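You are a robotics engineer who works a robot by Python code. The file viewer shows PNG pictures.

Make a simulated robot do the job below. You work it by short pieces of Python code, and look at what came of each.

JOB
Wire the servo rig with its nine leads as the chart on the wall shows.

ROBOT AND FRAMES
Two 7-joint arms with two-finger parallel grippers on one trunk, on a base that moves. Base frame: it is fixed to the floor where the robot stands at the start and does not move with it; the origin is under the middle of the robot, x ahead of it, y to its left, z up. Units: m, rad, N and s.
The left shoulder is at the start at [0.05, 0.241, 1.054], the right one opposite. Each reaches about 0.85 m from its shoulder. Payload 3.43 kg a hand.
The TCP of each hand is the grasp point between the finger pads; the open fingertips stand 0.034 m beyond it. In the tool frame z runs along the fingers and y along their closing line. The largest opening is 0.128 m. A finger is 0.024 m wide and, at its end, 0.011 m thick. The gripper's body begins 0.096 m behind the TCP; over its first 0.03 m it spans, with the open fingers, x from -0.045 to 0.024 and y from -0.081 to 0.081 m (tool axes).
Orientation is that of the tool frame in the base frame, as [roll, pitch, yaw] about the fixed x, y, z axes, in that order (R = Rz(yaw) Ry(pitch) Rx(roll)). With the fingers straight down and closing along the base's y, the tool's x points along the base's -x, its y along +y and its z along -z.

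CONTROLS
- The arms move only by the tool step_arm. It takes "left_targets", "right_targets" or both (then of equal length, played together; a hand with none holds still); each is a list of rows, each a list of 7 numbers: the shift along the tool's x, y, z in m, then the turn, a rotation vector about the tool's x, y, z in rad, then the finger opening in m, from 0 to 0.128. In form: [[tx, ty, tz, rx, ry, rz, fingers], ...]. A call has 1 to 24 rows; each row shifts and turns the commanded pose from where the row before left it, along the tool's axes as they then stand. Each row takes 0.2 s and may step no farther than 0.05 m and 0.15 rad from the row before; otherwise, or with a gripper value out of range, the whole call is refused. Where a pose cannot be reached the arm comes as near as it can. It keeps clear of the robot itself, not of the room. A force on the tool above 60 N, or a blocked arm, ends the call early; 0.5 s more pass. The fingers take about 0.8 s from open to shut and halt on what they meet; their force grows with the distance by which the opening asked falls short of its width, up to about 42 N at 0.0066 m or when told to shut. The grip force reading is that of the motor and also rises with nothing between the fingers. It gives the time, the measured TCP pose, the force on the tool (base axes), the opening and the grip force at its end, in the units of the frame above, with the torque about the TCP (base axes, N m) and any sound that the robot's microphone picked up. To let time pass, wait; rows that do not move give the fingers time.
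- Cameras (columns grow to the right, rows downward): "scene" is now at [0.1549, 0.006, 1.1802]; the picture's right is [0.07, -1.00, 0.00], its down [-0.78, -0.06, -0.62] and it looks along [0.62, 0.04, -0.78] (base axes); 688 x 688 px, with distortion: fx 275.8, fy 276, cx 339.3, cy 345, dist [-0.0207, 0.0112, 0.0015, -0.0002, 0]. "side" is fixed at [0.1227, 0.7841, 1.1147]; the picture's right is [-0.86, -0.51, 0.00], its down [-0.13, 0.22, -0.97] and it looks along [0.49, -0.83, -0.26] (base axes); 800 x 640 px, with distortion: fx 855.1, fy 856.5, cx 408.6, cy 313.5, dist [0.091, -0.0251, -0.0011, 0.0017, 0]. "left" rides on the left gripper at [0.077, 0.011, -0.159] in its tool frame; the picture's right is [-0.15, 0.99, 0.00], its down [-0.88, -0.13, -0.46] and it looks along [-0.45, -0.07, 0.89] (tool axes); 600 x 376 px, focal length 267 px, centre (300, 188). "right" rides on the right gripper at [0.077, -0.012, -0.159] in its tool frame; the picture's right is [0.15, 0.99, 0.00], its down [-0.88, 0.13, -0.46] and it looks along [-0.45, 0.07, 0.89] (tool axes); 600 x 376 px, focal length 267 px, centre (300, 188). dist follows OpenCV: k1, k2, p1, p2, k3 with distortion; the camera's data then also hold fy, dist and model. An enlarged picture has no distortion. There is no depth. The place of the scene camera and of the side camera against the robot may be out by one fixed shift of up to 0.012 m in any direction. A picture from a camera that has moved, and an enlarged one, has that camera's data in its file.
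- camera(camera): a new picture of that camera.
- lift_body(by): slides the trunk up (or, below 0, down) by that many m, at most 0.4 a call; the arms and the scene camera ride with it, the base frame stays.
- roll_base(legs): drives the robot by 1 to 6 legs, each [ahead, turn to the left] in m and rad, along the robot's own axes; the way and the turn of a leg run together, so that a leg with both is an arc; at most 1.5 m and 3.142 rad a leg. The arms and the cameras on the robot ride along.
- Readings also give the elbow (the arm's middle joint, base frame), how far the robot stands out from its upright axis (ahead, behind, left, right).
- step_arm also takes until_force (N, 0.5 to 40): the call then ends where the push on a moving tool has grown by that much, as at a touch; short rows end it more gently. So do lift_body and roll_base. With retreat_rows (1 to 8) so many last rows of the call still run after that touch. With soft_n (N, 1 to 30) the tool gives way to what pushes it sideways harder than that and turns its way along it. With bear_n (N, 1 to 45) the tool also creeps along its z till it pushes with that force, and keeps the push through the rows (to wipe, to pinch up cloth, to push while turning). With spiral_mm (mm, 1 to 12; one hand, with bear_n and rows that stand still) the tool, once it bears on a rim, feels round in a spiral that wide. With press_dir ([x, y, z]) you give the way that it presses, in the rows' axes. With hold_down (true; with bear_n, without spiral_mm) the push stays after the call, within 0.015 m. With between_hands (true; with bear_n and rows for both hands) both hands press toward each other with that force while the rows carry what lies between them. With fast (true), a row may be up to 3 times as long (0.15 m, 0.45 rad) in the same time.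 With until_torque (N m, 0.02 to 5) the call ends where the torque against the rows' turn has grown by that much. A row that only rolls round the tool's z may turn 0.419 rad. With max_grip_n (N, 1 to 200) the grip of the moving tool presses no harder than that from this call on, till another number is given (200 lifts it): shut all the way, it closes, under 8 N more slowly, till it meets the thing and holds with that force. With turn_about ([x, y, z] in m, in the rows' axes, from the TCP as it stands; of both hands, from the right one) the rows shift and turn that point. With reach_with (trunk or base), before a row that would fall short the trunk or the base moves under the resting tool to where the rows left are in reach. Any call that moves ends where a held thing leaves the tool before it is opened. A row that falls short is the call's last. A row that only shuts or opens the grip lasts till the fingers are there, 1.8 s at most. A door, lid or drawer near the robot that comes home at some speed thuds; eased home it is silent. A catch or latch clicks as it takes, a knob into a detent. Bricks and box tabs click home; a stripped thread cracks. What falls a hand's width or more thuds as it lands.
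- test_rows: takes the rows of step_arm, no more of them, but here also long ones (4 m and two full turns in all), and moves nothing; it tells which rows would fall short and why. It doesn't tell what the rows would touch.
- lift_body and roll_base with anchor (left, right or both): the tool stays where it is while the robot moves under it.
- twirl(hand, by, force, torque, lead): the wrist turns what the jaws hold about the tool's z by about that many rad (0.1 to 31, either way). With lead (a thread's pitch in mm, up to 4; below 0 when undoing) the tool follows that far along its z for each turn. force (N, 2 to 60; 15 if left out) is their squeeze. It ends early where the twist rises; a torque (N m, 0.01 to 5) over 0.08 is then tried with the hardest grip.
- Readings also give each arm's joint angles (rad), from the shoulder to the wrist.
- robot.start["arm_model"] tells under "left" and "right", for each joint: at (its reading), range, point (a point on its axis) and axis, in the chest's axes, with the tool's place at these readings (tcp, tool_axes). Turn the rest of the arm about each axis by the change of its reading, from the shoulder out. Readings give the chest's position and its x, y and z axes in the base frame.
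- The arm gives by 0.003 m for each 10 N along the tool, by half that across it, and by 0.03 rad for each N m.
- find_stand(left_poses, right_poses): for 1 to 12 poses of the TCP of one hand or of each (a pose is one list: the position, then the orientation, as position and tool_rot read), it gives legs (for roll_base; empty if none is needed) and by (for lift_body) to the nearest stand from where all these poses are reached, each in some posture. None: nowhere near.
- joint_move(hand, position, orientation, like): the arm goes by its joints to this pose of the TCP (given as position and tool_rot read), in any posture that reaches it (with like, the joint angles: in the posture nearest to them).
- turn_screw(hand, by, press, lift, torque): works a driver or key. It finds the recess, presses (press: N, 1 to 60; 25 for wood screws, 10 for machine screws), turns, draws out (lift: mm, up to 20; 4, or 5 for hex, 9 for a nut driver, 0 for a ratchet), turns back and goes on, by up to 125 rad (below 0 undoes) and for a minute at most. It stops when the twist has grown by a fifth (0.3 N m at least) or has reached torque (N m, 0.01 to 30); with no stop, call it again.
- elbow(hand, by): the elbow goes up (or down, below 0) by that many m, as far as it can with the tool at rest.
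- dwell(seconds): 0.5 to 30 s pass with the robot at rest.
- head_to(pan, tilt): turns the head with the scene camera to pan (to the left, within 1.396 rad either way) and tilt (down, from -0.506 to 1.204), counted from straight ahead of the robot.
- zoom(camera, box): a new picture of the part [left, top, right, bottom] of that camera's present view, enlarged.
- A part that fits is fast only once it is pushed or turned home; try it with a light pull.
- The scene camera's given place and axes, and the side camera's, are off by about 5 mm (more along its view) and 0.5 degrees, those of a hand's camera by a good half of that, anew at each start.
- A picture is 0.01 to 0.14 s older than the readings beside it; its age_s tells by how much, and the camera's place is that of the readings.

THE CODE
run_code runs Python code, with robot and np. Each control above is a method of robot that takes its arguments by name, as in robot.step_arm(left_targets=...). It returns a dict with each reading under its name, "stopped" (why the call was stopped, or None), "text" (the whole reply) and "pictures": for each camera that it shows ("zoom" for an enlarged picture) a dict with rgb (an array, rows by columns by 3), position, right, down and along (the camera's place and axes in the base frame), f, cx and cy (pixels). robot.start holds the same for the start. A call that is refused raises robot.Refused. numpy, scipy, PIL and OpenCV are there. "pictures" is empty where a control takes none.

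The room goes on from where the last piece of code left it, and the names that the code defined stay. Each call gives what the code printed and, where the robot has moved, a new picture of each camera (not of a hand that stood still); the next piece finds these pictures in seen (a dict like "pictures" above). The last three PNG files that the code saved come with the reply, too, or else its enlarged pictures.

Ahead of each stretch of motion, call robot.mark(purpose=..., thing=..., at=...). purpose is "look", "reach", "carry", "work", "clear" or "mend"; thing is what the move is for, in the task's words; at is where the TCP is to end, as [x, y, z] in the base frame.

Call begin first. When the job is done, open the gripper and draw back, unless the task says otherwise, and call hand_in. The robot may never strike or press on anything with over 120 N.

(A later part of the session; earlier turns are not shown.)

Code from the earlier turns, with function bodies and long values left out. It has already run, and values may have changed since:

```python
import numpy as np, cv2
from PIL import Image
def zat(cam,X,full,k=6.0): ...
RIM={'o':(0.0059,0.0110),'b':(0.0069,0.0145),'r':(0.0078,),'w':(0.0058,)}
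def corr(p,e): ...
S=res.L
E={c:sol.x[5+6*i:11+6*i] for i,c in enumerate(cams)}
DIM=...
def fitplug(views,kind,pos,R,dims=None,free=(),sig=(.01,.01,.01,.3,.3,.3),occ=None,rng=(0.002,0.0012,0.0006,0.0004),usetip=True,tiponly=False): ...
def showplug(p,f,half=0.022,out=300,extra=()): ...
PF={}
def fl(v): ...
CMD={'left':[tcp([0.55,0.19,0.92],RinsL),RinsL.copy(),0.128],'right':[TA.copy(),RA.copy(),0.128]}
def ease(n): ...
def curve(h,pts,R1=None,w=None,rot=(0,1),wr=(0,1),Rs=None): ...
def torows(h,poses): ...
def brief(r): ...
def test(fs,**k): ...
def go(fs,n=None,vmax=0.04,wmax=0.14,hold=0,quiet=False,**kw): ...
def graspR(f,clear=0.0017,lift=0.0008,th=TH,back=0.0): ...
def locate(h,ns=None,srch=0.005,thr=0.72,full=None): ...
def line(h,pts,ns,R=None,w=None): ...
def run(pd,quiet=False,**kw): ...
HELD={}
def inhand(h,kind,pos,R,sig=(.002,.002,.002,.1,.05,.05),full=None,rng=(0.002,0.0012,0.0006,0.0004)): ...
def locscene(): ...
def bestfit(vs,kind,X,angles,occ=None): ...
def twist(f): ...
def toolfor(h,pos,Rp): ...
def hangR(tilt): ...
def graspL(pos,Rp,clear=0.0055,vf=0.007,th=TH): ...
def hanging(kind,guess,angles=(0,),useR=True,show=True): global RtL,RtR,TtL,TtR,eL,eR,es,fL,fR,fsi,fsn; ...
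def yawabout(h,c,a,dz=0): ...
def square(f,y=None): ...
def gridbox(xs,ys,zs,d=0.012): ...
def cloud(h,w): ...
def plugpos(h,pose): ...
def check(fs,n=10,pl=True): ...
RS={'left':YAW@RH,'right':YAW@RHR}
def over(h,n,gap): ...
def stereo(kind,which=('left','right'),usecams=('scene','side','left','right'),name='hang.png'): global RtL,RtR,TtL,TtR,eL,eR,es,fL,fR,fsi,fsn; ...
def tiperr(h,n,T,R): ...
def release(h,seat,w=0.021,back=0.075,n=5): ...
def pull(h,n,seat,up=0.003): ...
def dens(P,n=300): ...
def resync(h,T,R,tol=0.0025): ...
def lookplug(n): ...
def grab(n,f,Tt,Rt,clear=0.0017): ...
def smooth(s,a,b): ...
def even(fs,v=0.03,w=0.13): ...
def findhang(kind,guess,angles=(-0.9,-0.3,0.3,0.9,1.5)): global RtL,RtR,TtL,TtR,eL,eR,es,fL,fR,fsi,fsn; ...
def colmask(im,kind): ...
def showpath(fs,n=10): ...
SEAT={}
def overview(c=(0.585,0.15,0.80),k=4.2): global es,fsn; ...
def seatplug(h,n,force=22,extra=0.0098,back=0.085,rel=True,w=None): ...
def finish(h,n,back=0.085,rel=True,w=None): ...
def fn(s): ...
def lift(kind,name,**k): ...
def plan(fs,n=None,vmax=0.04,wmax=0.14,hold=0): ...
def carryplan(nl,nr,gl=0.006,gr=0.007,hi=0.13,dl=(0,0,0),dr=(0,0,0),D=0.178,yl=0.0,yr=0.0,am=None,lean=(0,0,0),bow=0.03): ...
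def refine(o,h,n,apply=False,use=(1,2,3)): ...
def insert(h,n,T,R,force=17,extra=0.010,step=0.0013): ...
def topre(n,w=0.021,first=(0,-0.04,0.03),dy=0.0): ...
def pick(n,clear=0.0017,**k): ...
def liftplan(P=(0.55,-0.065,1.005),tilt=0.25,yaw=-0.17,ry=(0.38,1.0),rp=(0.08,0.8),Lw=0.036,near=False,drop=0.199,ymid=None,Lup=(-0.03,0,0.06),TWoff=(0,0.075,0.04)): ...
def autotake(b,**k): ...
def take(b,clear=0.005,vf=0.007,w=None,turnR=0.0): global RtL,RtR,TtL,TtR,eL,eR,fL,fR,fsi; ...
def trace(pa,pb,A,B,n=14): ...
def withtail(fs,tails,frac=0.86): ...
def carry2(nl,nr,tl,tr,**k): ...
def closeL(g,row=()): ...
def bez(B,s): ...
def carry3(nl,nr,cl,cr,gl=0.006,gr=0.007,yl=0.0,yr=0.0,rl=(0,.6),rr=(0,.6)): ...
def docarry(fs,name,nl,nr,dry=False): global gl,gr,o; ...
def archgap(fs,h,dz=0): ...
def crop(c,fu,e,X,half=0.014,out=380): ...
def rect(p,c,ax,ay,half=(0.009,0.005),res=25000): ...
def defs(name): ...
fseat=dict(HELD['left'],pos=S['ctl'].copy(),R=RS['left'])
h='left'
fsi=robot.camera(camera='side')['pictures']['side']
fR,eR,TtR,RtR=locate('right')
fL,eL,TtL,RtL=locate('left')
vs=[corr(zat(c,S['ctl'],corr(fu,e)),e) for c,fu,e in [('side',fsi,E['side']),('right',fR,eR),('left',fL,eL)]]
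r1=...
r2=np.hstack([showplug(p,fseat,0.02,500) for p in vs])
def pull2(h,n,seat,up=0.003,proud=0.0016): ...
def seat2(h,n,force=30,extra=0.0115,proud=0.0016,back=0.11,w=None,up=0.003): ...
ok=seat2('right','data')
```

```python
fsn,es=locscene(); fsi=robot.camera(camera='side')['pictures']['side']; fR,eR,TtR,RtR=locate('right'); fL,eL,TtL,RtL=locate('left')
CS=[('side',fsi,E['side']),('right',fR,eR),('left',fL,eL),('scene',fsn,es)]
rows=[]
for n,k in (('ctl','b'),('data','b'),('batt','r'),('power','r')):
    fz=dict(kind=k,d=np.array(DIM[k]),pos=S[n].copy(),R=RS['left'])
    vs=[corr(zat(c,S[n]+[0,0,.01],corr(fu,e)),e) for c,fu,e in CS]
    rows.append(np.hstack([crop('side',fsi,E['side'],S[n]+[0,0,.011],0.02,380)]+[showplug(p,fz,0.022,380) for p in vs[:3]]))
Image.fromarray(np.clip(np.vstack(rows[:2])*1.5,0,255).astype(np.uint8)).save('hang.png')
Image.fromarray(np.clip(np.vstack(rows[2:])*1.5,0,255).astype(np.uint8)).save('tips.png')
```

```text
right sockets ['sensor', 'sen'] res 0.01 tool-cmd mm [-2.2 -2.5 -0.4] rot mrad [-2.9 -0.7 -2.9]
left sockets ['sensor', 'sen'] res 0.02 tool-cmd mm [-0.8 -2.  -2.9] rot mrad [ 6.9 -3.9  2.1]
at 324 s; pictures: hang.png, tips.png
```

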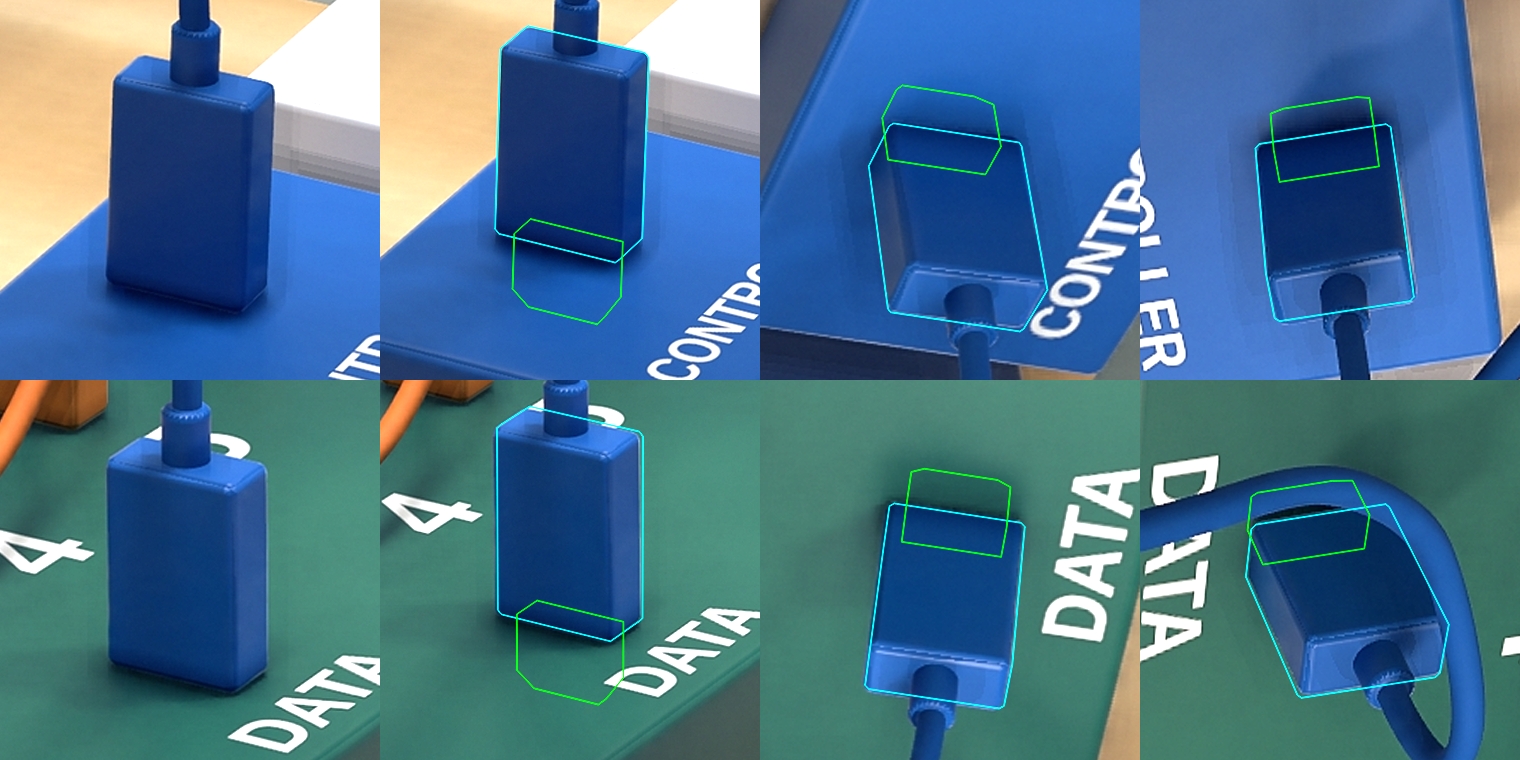

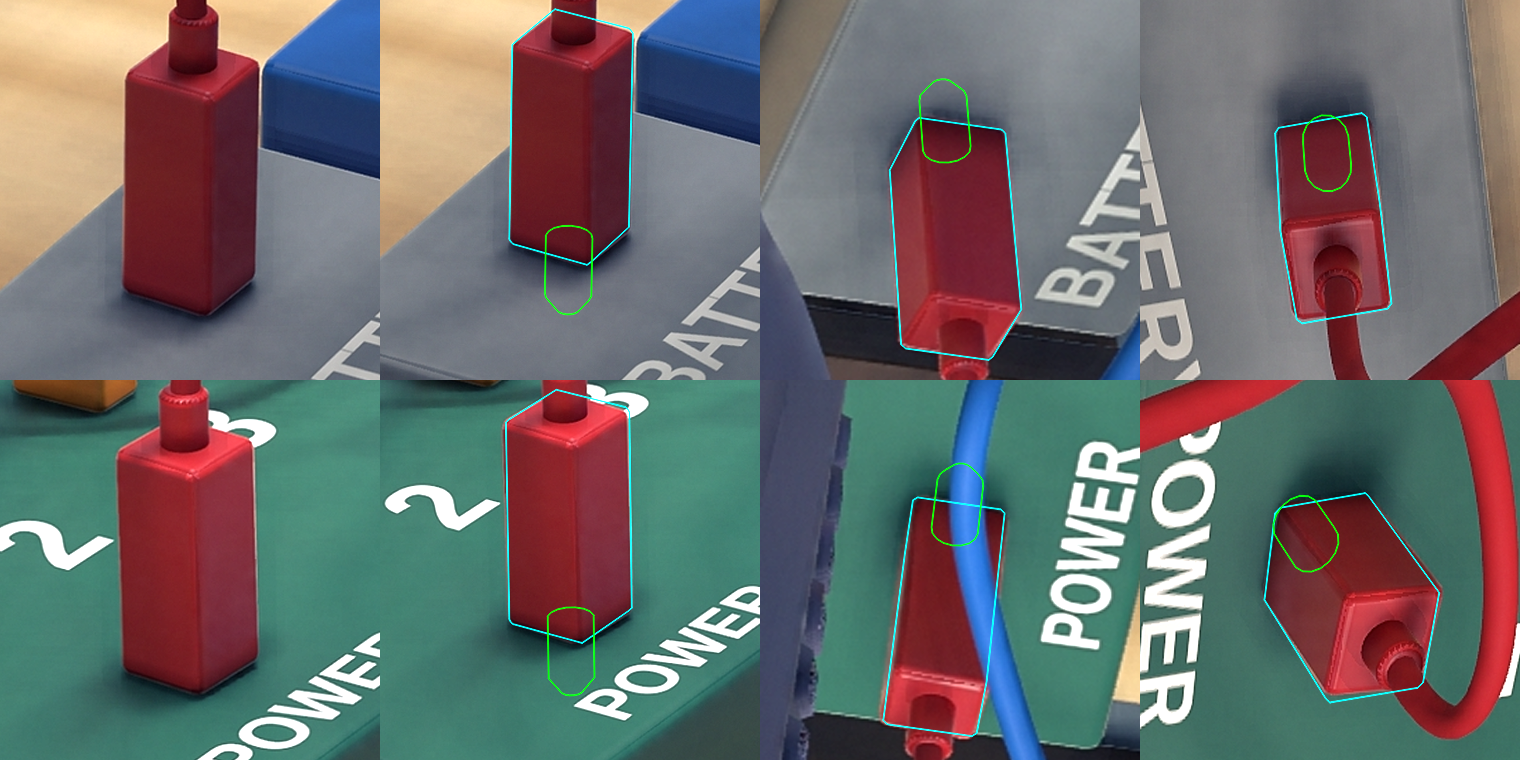

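```python
vs=[corr(zat('scene',PF['w']['pos']-[0.008,0,0],corr(fsn,es)),es)]
g=fitplug(vs,'w',PF['w']['pos'],PF['w']['R'],sig=(.003,.003,.0002,.01,.01,.1),usetip=False); print(g['pos'],g['R'][:,0],g['q'])
Tg,Rg=graspR(PF['w'],lift=0.0); Tpre=Tg+[-0.008,0,0.020]; T0=CMD['right'][0]; first=(0.01,-0.08,0.02)
fs={'right':curve('right',[T0+first,Tpre+[-0.03,-0.01,0.11],Tpre+[0,0,0.03],Tpre],Rg,0.018,rot=(0.03,0.8),wr=(0,0.5))}
ag=archgap(fs,'right'); print(ag)
if ag.min()>0.025 and np.linalg.norm(g['pos']-PF['w']['pos'])<0.001:
    g=pick('w',clear=0.002,w=0.018,first=first)
```

```text
[ 0.701  -0.2004  0.7454] [ 1.      0.0012 -0.001 ] (84, 0.030752871340358902)
[0.05  0.068 0.082 0.099 0.126 0.144 0.164 0.183 0.178 0.179 0.184 0.184 0.183]
s, hand gap, xmax, zminL, zminR, plug distance
[[0.    0.1   0.2   0.3   0.4   0.5   0.6   0.7   0.8   0.9   1.   ]
 [0.1   0.143 0.201 0.244 0.266 0.285 0.287 0.296 0.316 0.323 0.326]
 [0.583 0.59  0.597 0.603 0.617 0.64  0.66  0.674 0.683 0.689 0.691]
 [0.901 0.901 0.901 0.901 0.901 0.901 0.901 0.901 0.901 0.901 0.901]
 [0.884 0.886 0.882 0.873 0.858 0.841 0.824 0.808 0.794 0.775 0.761]]
21 rows: every row is in reach
t 328.6 stopped=None
 left pos [0.401, 0.2051, 0.9324] (cmd err [-1.  -0.8 -4.6] mm) F [-0.3, 0.8, 0.0] Tq [-0.02, 0.03, 0.01] w 0.0239 g 0.1 q [1.54, 1.3, -1.18, 2.28, -1.12, 1.48, 2.6]
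 right pos [0.6542, -0.2022, 0.7859] (cmd err [-1.3 -1.7 -1.4] mm) F [-0.1, 0.1, -0.5] Tq [0.01, 0.01, 0.01] w 0.0189 g 0.0 q [1.58, 0.78, -2.15, 2.02, 0.07, -1.14, -1.19]
  ! right joints allow a turn about the tool's z of: [5.934, -2.094]
right sockets [] res 9.00 tool-cmd mm [-2.2 -0.9 -2.2] rot mrad [-2.9 -1.9 -6.2]
plug [ 0.7003 -0.1982  0.7456] [ 0.9999  0.0141 -0.0009] (82, 0.06239853964295124) moved mm [-0.5422  2.2985  0.1336]
at 329 s; pictures: scene, right, side, hang.png
```

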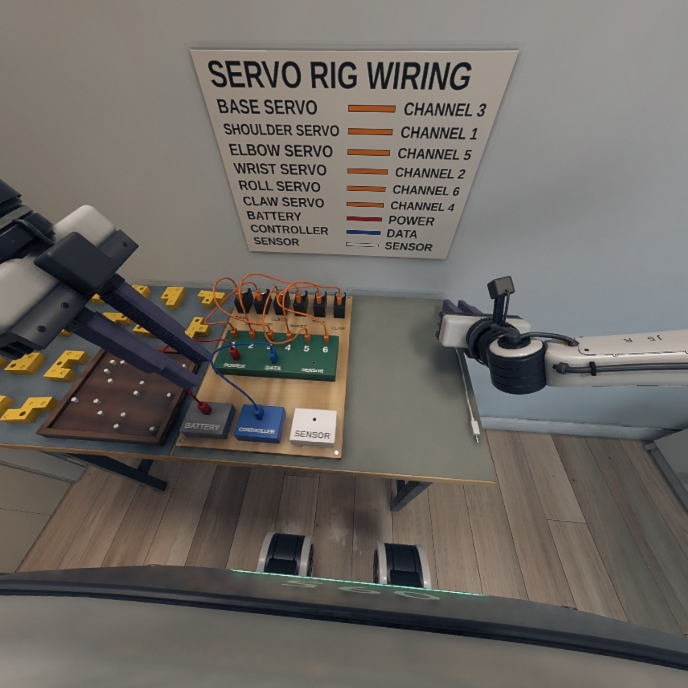

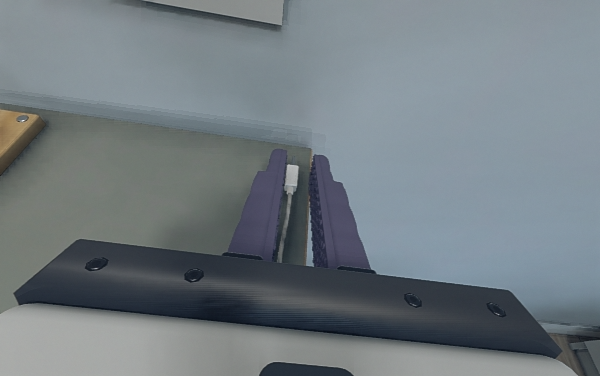

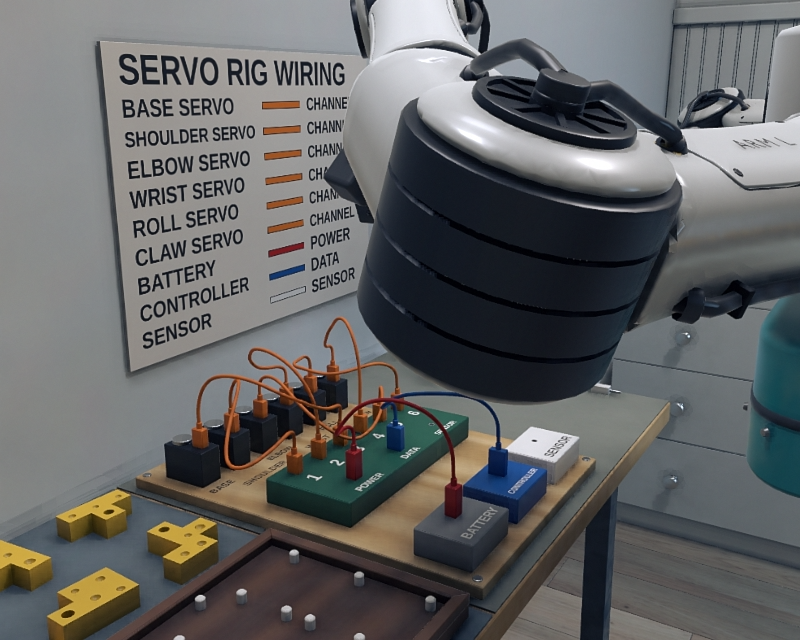

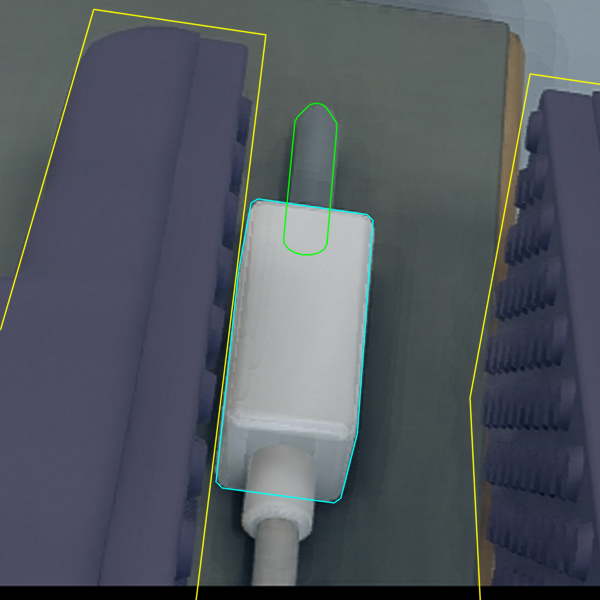

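```python
g=grab('w',lastf,lastT[0],lastT[1],clear=0.002)
```

```text
t 331.1 stopped=None
 left pos [0.4009, 0.2051, 0.9328] (cmd err [-1.1 -0.8 -4.2] mm) F [-0.7, -0.4, -0.2] Tq [0.02, 0.0, 0.01] w 0.0239 g 0.0 q [1.54, 1.3, -1.18, 2.28, -1.12, 1.48, 2.6]
 right pos [0.6627, -0.2009, 0.7666] (cmd err [-2.2 -3.  -1.9] mm) F [-1.0, 0.2, 0.1] Tq [0.02, -0.03, 0.01] w 0.0087 g 42.4 q [1.54, 0.75, -2.15, 1.96, 0.02, -1.1, -1.17]
  ! left_mean force: [0.04, -0.47, 0.01] | right_mean force: [0.0, 0.09, 0.45] | right joints allow a turn about the tool's z of: [5.934, -2.094]
right sockets [] res 9.00 tool-cmd mm [-1.5 -2.4 -2.5] rot mrad [-3.6 -1.8 -3.8]
held [-0.0007 -0.002   0.0425] [ 0.4671 -0.0007  0.8842] (20, 0.07869585987051285)
at 331 s; pictures: scene, right, side, hang.png
```

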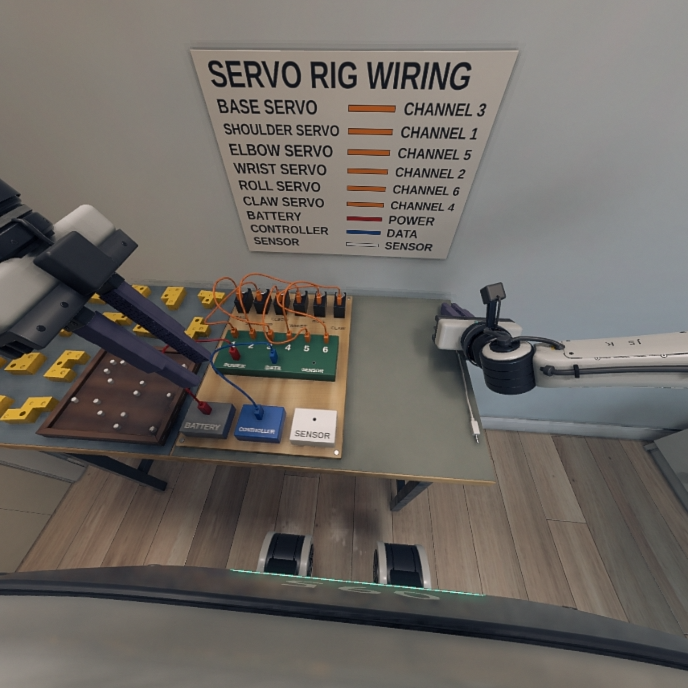

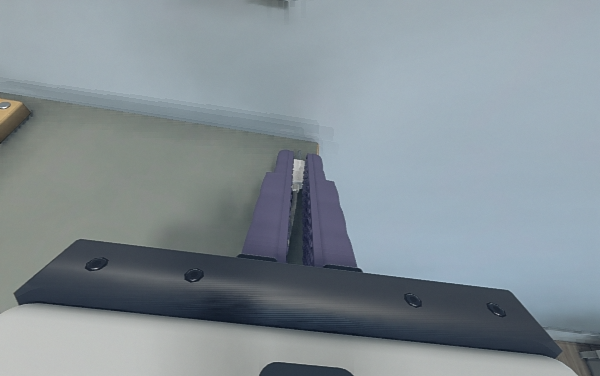

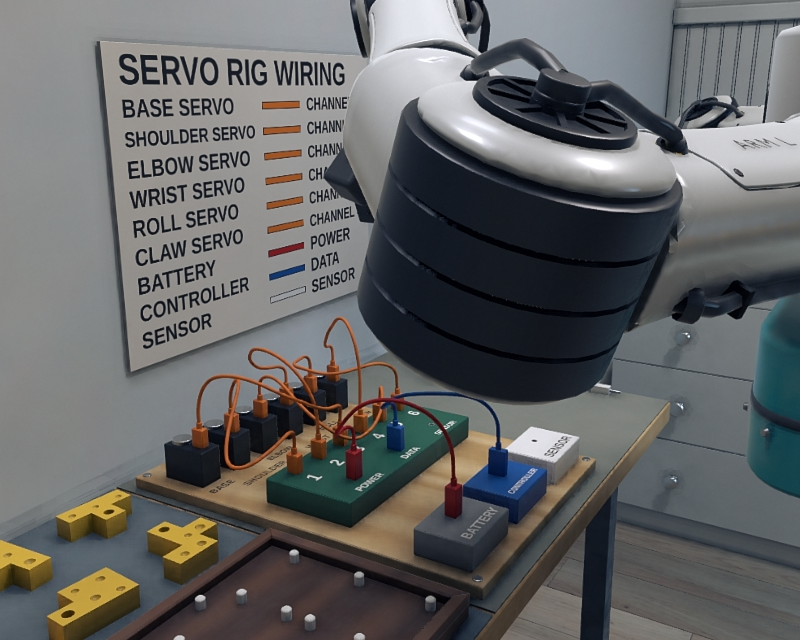

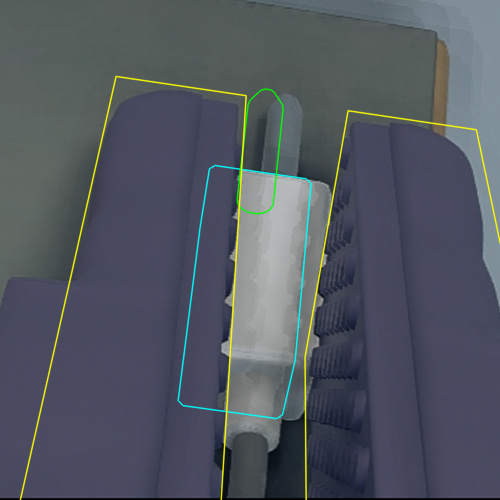

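```python
HELD['right']=square(HELD['right'],-0.0002)
g,p,occ=inhand('right','w',HELD['right']['pos'],HELD['right']['R'],sig=(.001,.0002,.0004,.005,.01,.005),rng=(.0008,.0005,.0004))
print(g['pos'],g['R'][:,0],g['q']); HELD['right']=square(g,-0.0002)
Image.fromarray(showplug(p,HELD['right'],0.024,500,occ)).save('tips.png')
kw=dict(P=(0.54,-0.065,1.005),yaw=-0.30,TWoff=(0,0.075,0.055),Lup=(0.03,-0.03,0.025),ymid=-0.17)
fs,hang=liftplan(**kw); ag=archgap(fs,'left'); print(ag)
print(np.array([fs['left'](s)[0] for s in np.linspace(0,1,11)]).round(3).T)
print(np.array([plugpos('right',fs['right'](s)) for s in np.linspace(0,1,11)]).round(3).T)
if ag.min()>0.015: b=lift('w','white sensor lead',**kw)
```

```text
[-0.0007 -0.0002  0.0424] [ 0.4667 -0.      0.8844] (8, 0.020946522187005833)
[0.157 0.157 0.157 0.157 0.155 0.143 0.125 0.1   0.071 0.046 0.036 0.039 0.037]
[[0.402 0.402 0.402 0.402 0.413 0.435 0.466 0.498 0.524 0.537 0.54 ]
 [0.206 0.206 0.206 0.206 0.196 0.181 0.16  0.136 0.11  0.086 0.068]
 [0.937 0.937 0.937 0.937 0.944 0.95  0.953 0.948 0.936 0.918 0.902]]
[[ 0.702  0.694  0.68   0.66   0.637  0.613  0.589  0.568  0.552  0.542  0.54 ]
 [-0.197 -0.196 -0.193 -0.188 -0.181 -0.17  -0.157 -0.14  -0.119 -0.094 -0.065]
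 [ 0.748  0.784  0.82   0.855  0.889  0.92   0.947  0.97   0.988  1.     1.005]]
s, hand gap, xmax, zminL, zminR, plug distance
[[0.    0.1   0.2   0.3   0.4   0.5   0.6   0.7   0.8   0.9   1.   ]
 [0.331 0.322 0.313 0.315 0.307 0.282 0.266 0.242 0.209 0.175 0.124]
 [0.701 0.693 0.681 0.664 0.645 0.662 0.678 0.664 0.64  0.615 0.614]
 [0.901 0.901 0.901 0.901 0.908 0.914 0.917 0.912 0.9   0.883 0.866]
 [0.742 0.778 0.816 0.854 0.891 0.925 0.955 0.977 0.993 1.005 1.01 ]]
max turn 0.1388642183729091
24 rows: every row is in reach
t 336.7 stopped=None
 left pos [0.5412, 0.0679, 0.898] (cmd err [ 1.2 -0.5 -4.2] mm) F [-0.4, 0.0, -0.3] Tq [0.02, -0.01, -0.01] w 0.0358 g 0.1 q [1.51, 0.7, -1.33, 1.76, -1.34, 1.35, 2.63]
 right pos [0.5367, -0.0773, 1.043] (cmd err [ 0.1 -2.1 -3.1] mm) F [0.6, -0.5, -0.6] Tq [-0.05, 0.03, 0.0] w 0.0087 g 42.2 q [2.34, 0.49, -1.93, 1.57, 2.3, -1.39, -0.3]
  ! left joints allow a turn about the tool's z of: [5.585, -0.349] | right joints allow a turn about the tool's z of: [3.665, -2.793]
left sockets ['sensor', 'sen'] res 0.00 tool-cmd mm [-0.4 -1.4 -3.8] rot mrad [3.6 2.2 1.9]
right sockets ['sensor', 'sen'] res 0.02 tool-cmd mm [-1.7 -2.3 -2.7] rot mrad [ 1.4 -2.4  0.1]
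blob [ 0.5408 -0.0309  0.8205] 3.183652698993683
hanging [ 0.5415 -0.0311  0.8004] [-0.0365 -0.0525 -0.998 ] twist 87.9 (294, 0.07605231916703939)
at 339 s; pictures: scene, right, left, side, tips.png, hang.png
```

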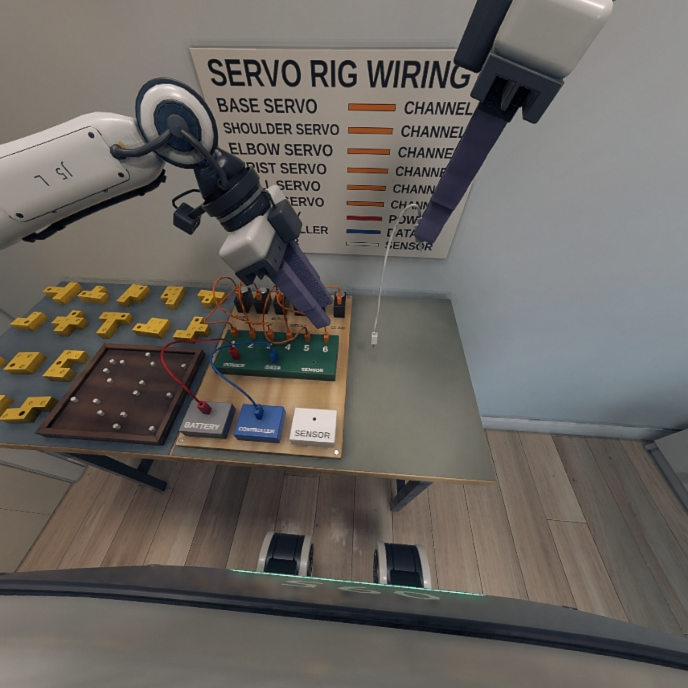

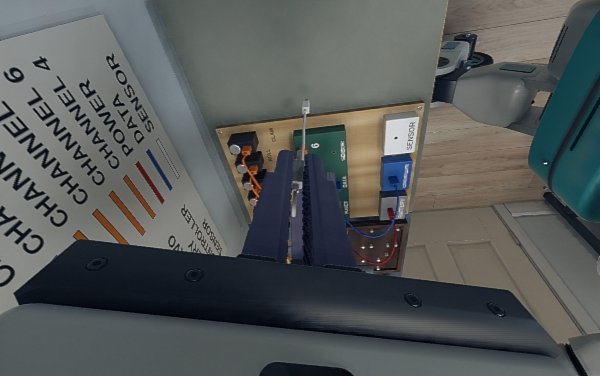

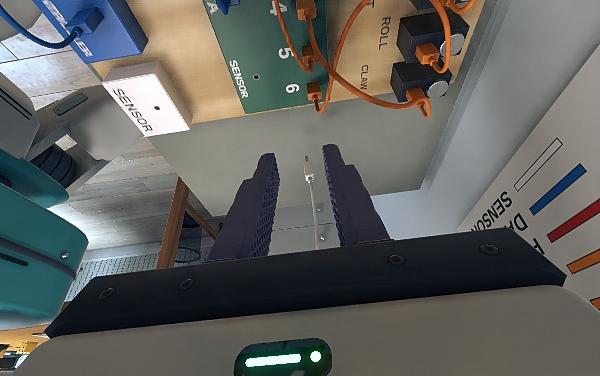

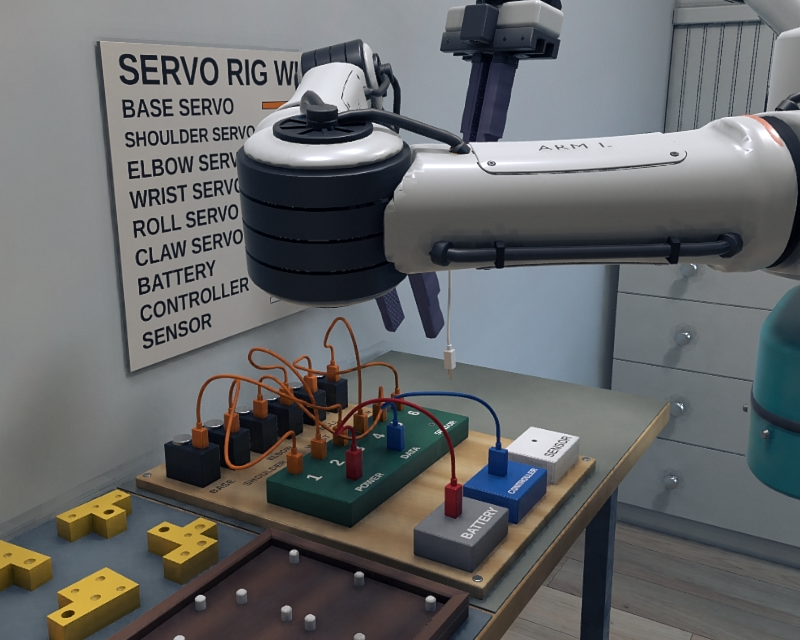

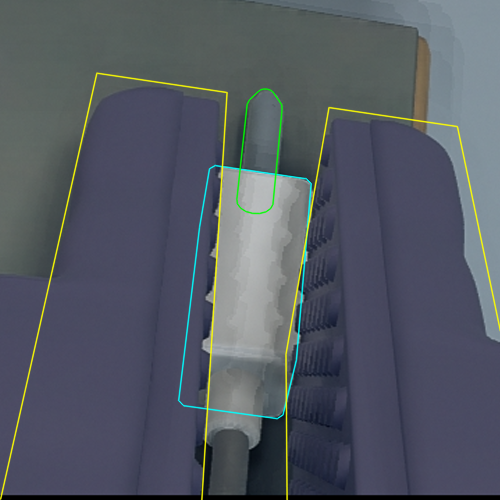

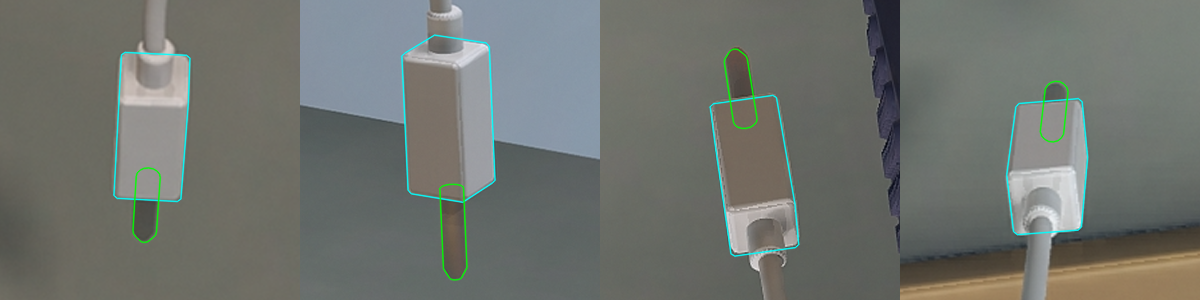

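```python
f=take(b,clear=0.006,vf=0.008)
print(HELD)
```

```text
left sockets ['sen'] res 0.00 tool-cmd mm [-0.2 -1.5 -4.5] rot mrad [-1.6  0.9  3. ]
right sockets ['sensor', 'sen'] res 0.03 tool-cmd mm [-1.6 -2.2 -2.7] rot mrad [ 1.4 -2.6  0.3]
in tool [0.0112 0.002  0.042 ] off mm [ 3.4877  1.9567 -1.0579] twist 87.6 (191, 0.09359583114074227)
left sockets ['sen'] res 0.00 tool-cmd mm [ 0.1 -2.  -4.8] rot mrad [0.9 0.6 3.6]
right sockets ['sensor', 'sen'] res 0.03 tool-cmd mm [-1.7 -2.3 -2.7] rot mrad [ 1.4 -2.5  0.1]
in tool [ 0.0079 -0.0003  0.0426] off mm [ 0.0994 -0.342  -0.433 ] twist 87.4 (181, 0.07215014966948537)
t 343.3 stopped=None
 left pos [0.5454, -0.0135, 0.8413] (cmd err [ 0.9 -0.6 -4.8] mm) F [0.0, 0.7, -0.2] Tq [0.0, 0.01, -0.01] w 0.0091 g 41.9 q [1.44, 0.47, -1.43, 1.65, -1.47, 1.22, 2.67]
 right pos [0.5367, -0.0774, 1.043] (cmd err [ 0.1 -2.2 -3.1] mm) F [0.4, -1.3, -1.0] Tq [0.01, -0.02, -0.01] w 0.0087 g 42.5 q [2.33, 0.49, -1.94, 1.58, 2.3, -1.38, -0.3]
  ! left_mean force: [-0.06, 0.31, 0.08] | right_mean force: [-0.37, 0.07, -0.06] | left joints allow a turn about the tool's z of: [5.585, -0.349]
held [ 0.0078 -0.0004  0.0426] [ 0.4427 -0.0002  0.8967] (10, 0.041782436913119475)
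{'right': {'pos': array([-0.0007, -0.0002,  0.0424]), 'R': array([[ 0.4667,  0.    ,  0.8844],
       [ 0.    , -1.    ,  0.    ],
       [ 0.8844,  0.    , -0.4667]]), 'd': array([0.0218, 0.0097, 0.0097, 0.014 , 0.0035, 0.0035]), 'q': (8, 0.020946522187005833), 'kind': 'w'}, 'left': {'pos': array([ 0.0078, -0.0004,  0.0426]), 'R': array([[ 0.4427,  0.    ,  0.8967],
       [ 0.    , -1.    ,  0.    ],
       [ 0.8967,  0.    , -0.4427]]), 'd': array([0.0218, 0.0097, 0.0097, 0.014 , 0.0035, 0.0035]), 'q': (10, 0.041782436913119475), 'kind': 'w'}}
at 343 s; pictures: scene, left, side, hang.png
```

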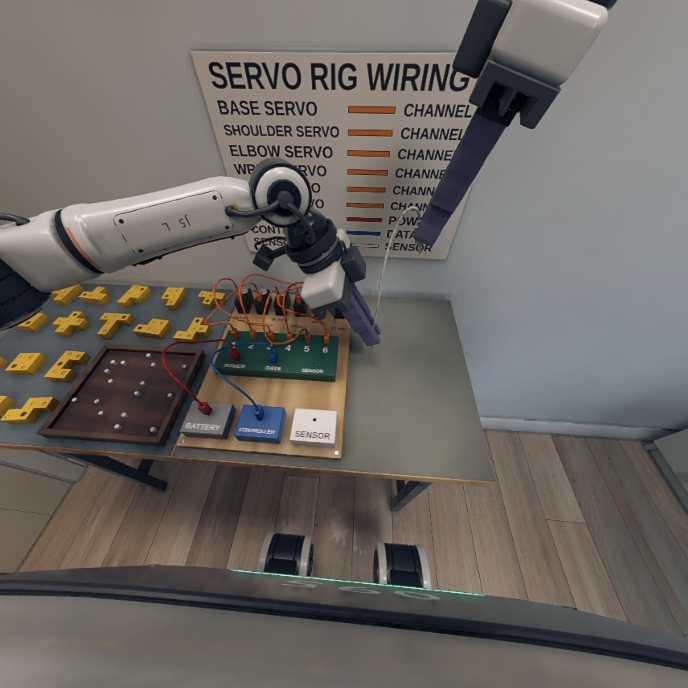

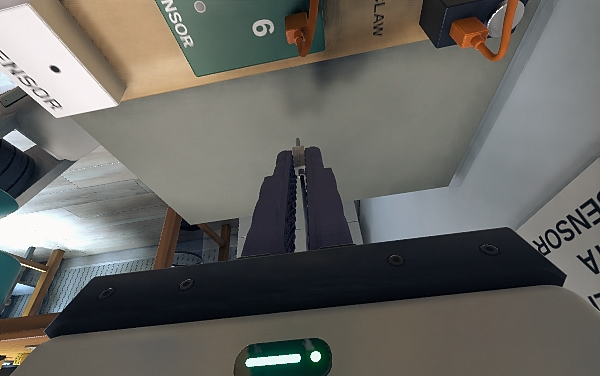

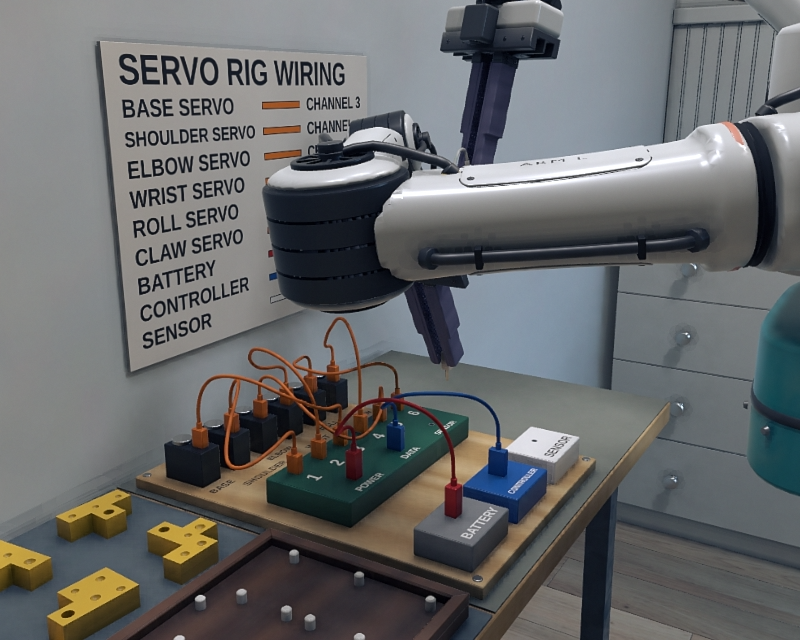

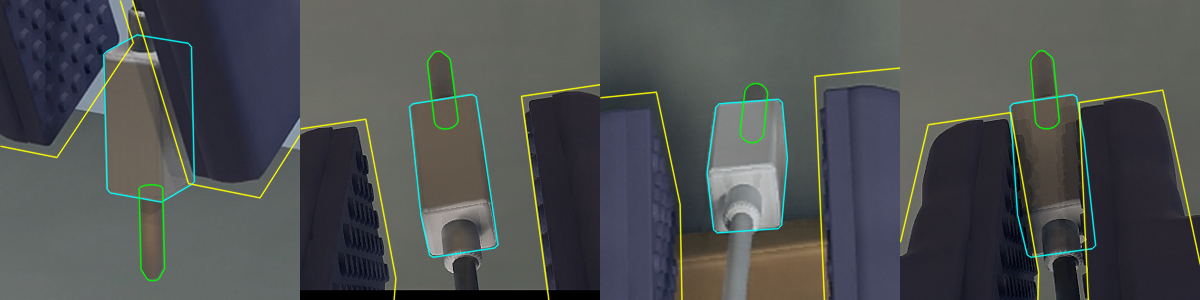

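```python
cl=[(0.535,-0.03,0.84),(0.51,-0.01,0.86),(0.505,0.05,0.865),(0.5075,0.0734,0.855),(0.5075,0.0734,0.825)]
cr=[(0.53,-0.11,1.01),(0.47,-0.11,0.97),(0.41,-0.05,0.92),(0.40,0.03,0.87),(0.4025,0.054,0.83)]
fs=carry3('sensor','sen',cl,cr,gl=0.008,gr=0.008)
docarry(fs,'white','sensor','sen',dry=True); print(archgap(fs,'left',-0.022),archgap(fs,'right',-0.022))
print(RIM)
```

```text
s, hand gap, xmax, zminL, zminR, plug distance
[[0.    0.083 0.167 0.25  0.333 0.417 0.5   0.583 0.667 0.75  0.833 0.917 1.   ]
 [0.069 0.077 0.081 0.089 0.097 0.096 0.085 0.075 0.069 0.065 0.064 0.064 0.064]
 [0.622 0.616 0.608 0.601 0.594 0.589 0.585 0.583 0.582 0.582 0.582 0.582 0.582]
 [0.81  0.826 0.839 0.849 0.856 0.859 0.859 0.856 0.85  0.842 0.831 0.818 0.805]
 [1.01  1.008 0.998 0.984 0.965 0.944 0.921 0.899 0.876 0.855 0.835 0.817 0.8  ]
 [0.204 0.191 0.176 0.161 0.147 0.135 0.126 0.119 0.114 0.111 0.108 0.107 0.106]]
[[ 0.544  0.538  0.531  0.524  0.518  0.514  0.51   0.509  0.508  0.507  0.507  0.507  0.507]
 [-0.026 -0.025 -0.019 -0.009  0.005  0.02   0.035  0.049  0.06   0.067  0.071  0.073  0.073]
 [ 0.805  0.821  0.834  0.843  0.85   0.853  0.853  0.85   0.844  0.836  0.825  0.812  0.799]
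 [ 0.54   0.53   0.514  0.493  0.472  0.452  0.434  0.421  0.411  0.406  0.403  0.402  0.402]
 [-0.065 -0.083 -0.09  -0.089 -0.078 -0.061 -0.04  -0.016  0.007  0.028  0.044  0.054  0.058]
 [ 1.005  1.003  0.994  0.98   0.962  0.941  0.919  0.897  0.875  0.854  0.834  0.815  0.799]]
14 rows: every row is in reach
not run 0.6217696272939933 0.20403732910195146
[0.054 0.069 0.072 0.069 0.062 0.055 0.049 0.045 0.042 0.04  0.035 0.032 0.022] [0.215 0.23  0.235 0.227 0.212 0.195 0.178 0.163 0.151 0.143 0.139 0.136 0.13 ]
{'o': (0.0059, 0.011), 'b': (0.0069, 0.0145), 'r': (0.0078,), 'w': (0.0058,)}
at 343 s; pictures: scene, side
```

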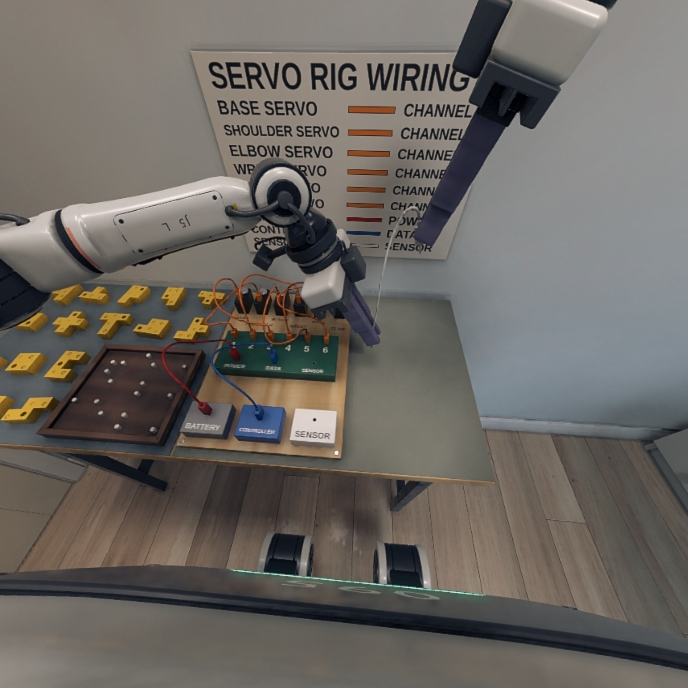

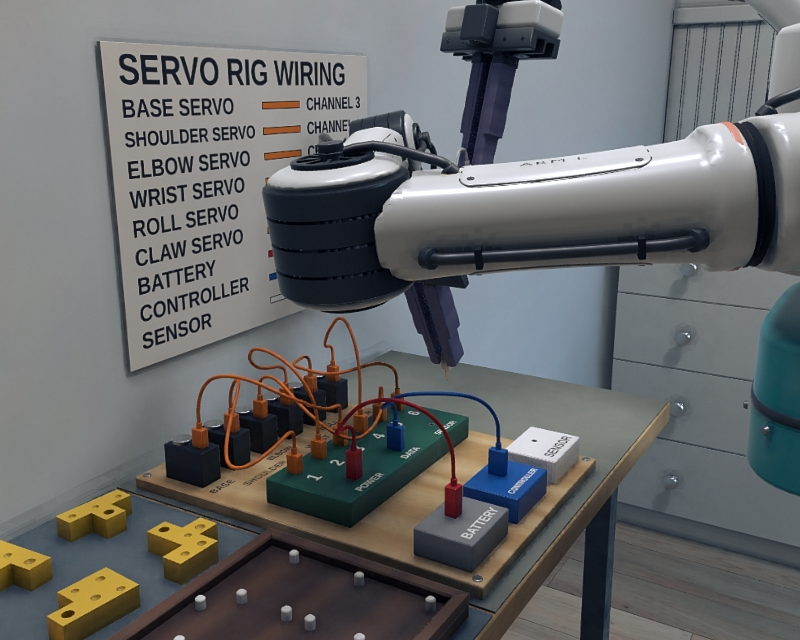

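```python
fs=carry3('sensor','sen',cl,cr,gl=0.0095,gr=0.008)
docarry(fs,'white sensor lead','sensor','sen')
```

```text
s, hand gap, xmax, zminL, zminR, plug distance
[[0.    0.083 0.167 0.25  0.333 0.417 0.5   0.583 0.667 0.75  0.833 0.917 1.   ]
 [0.069 0.077 0.081 0.089 0.097 0.096 0.085 0.075 0.069 0.065 0.064 0.064 0.064]
 [0.622 0.616 0.608 0.601 0.594 0.589 0.585 0.583 0.582 0.582 0.582 0.582 0.582]
 [0.81  0.826 0.839 0.849 0.856 0.859 0.859 0.856 0.85  0.842 0.831 0.819 0.806]
 [1.01  1.008 0.998 0.984 0.965 0.944 0.921 0.899 0.876 0.855 0.835 0.817 0.8  ]
 [0.204 0.191 0.176 0.161 0.147 0.135 0.126 0.119 0.114 0.111 0.108 0.107 0.106]]
[[ 0.544  0.538  0.531  0.524  0.518  0.514  0.51   0.509  0.508  0.507  0.507  0.507  0.507]
 [-0.026 -0.025 -0.019 -0.009  0.005  0.02   0.035  0.049  0.06   0.067  0.071  0.073  0.073]
 [ 0.805  0.821  0.834  0.843  0.85   0.853  0.853  0.851  0.845  0.836  0.825  0.813  0.8  ]
 [ 0.54   0.53   0.514  0.493  0.472  0.452  0.434  0.421  0.411  0.406  0.403  0.402  0.402]
 [-0.065 -0.083 -0.09  -0.089 -0.078 -0.061 -0.04  -0.016  0.007  0.028  0.044  0.054  0.058]
 [ 1.005  1.003  0.994  0.98   0.962  0.941  0.919  0.897  0.875  0.854  0.834  0.815  0.799]]
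14 rows: every row is in reach
t 346.5 stopped=None
 left pos [0.508, 0.0848, 0.8363] (cmd err [ 0.1 -0.5 -5.8] mm) F [-0.6, -0.4, -0.4] Tq [0.01, 0.01, -0.01] w 0.0085 g 41.6 q [1.43, 0.79, -1.42, 1.92, -1.44, 1.25, 2.66]
 right pos [0.4, 0.0368, 0.8334] (cmd err [-2.3 -1.1 -2.7] mm) F [0.3, -0.2, 0.3] Tq [0.01, -0.01, -0.01] w 0.0087 g 41.8 q [2.09, 0.36, -2.12, 2.17, 1.79, -0.55, 0.06]
  ! left joints allow a turn about the tool's z of: [5.585, -0.349] | right joints allow a turn about the tool's z of: [3.84, -2.967]
left sockets ['sensor', 'sen'] res 0.01 tool-cmd mm [ 0.2 -1.3 -3.8] rot mrad [ 2.  -2.8 -2.7]
right sockets ['sensor', 'sen'] res 0.00 tool-cmd mm [-2.5 -1.7 -2.4] rot mrad [-1.9 -0.4 -1.8]
left tip-socket [ 0.34 -1.15  5.69] multi-view shift mm [-0.03 -0.11 -0.48] axis [-0.0003  0.0084 -1.    ] (66, 0.03373536478200361)
right tip-socket [-2.46 -1.77  5.54] multi-view shift mm [ 0.07  0.54 -0.09] axis [-0.0017  0.0042 -1.    ] (82, 0.06498060326109947)
at 347 s; pictures: scene, right, left, side, hang.png
```

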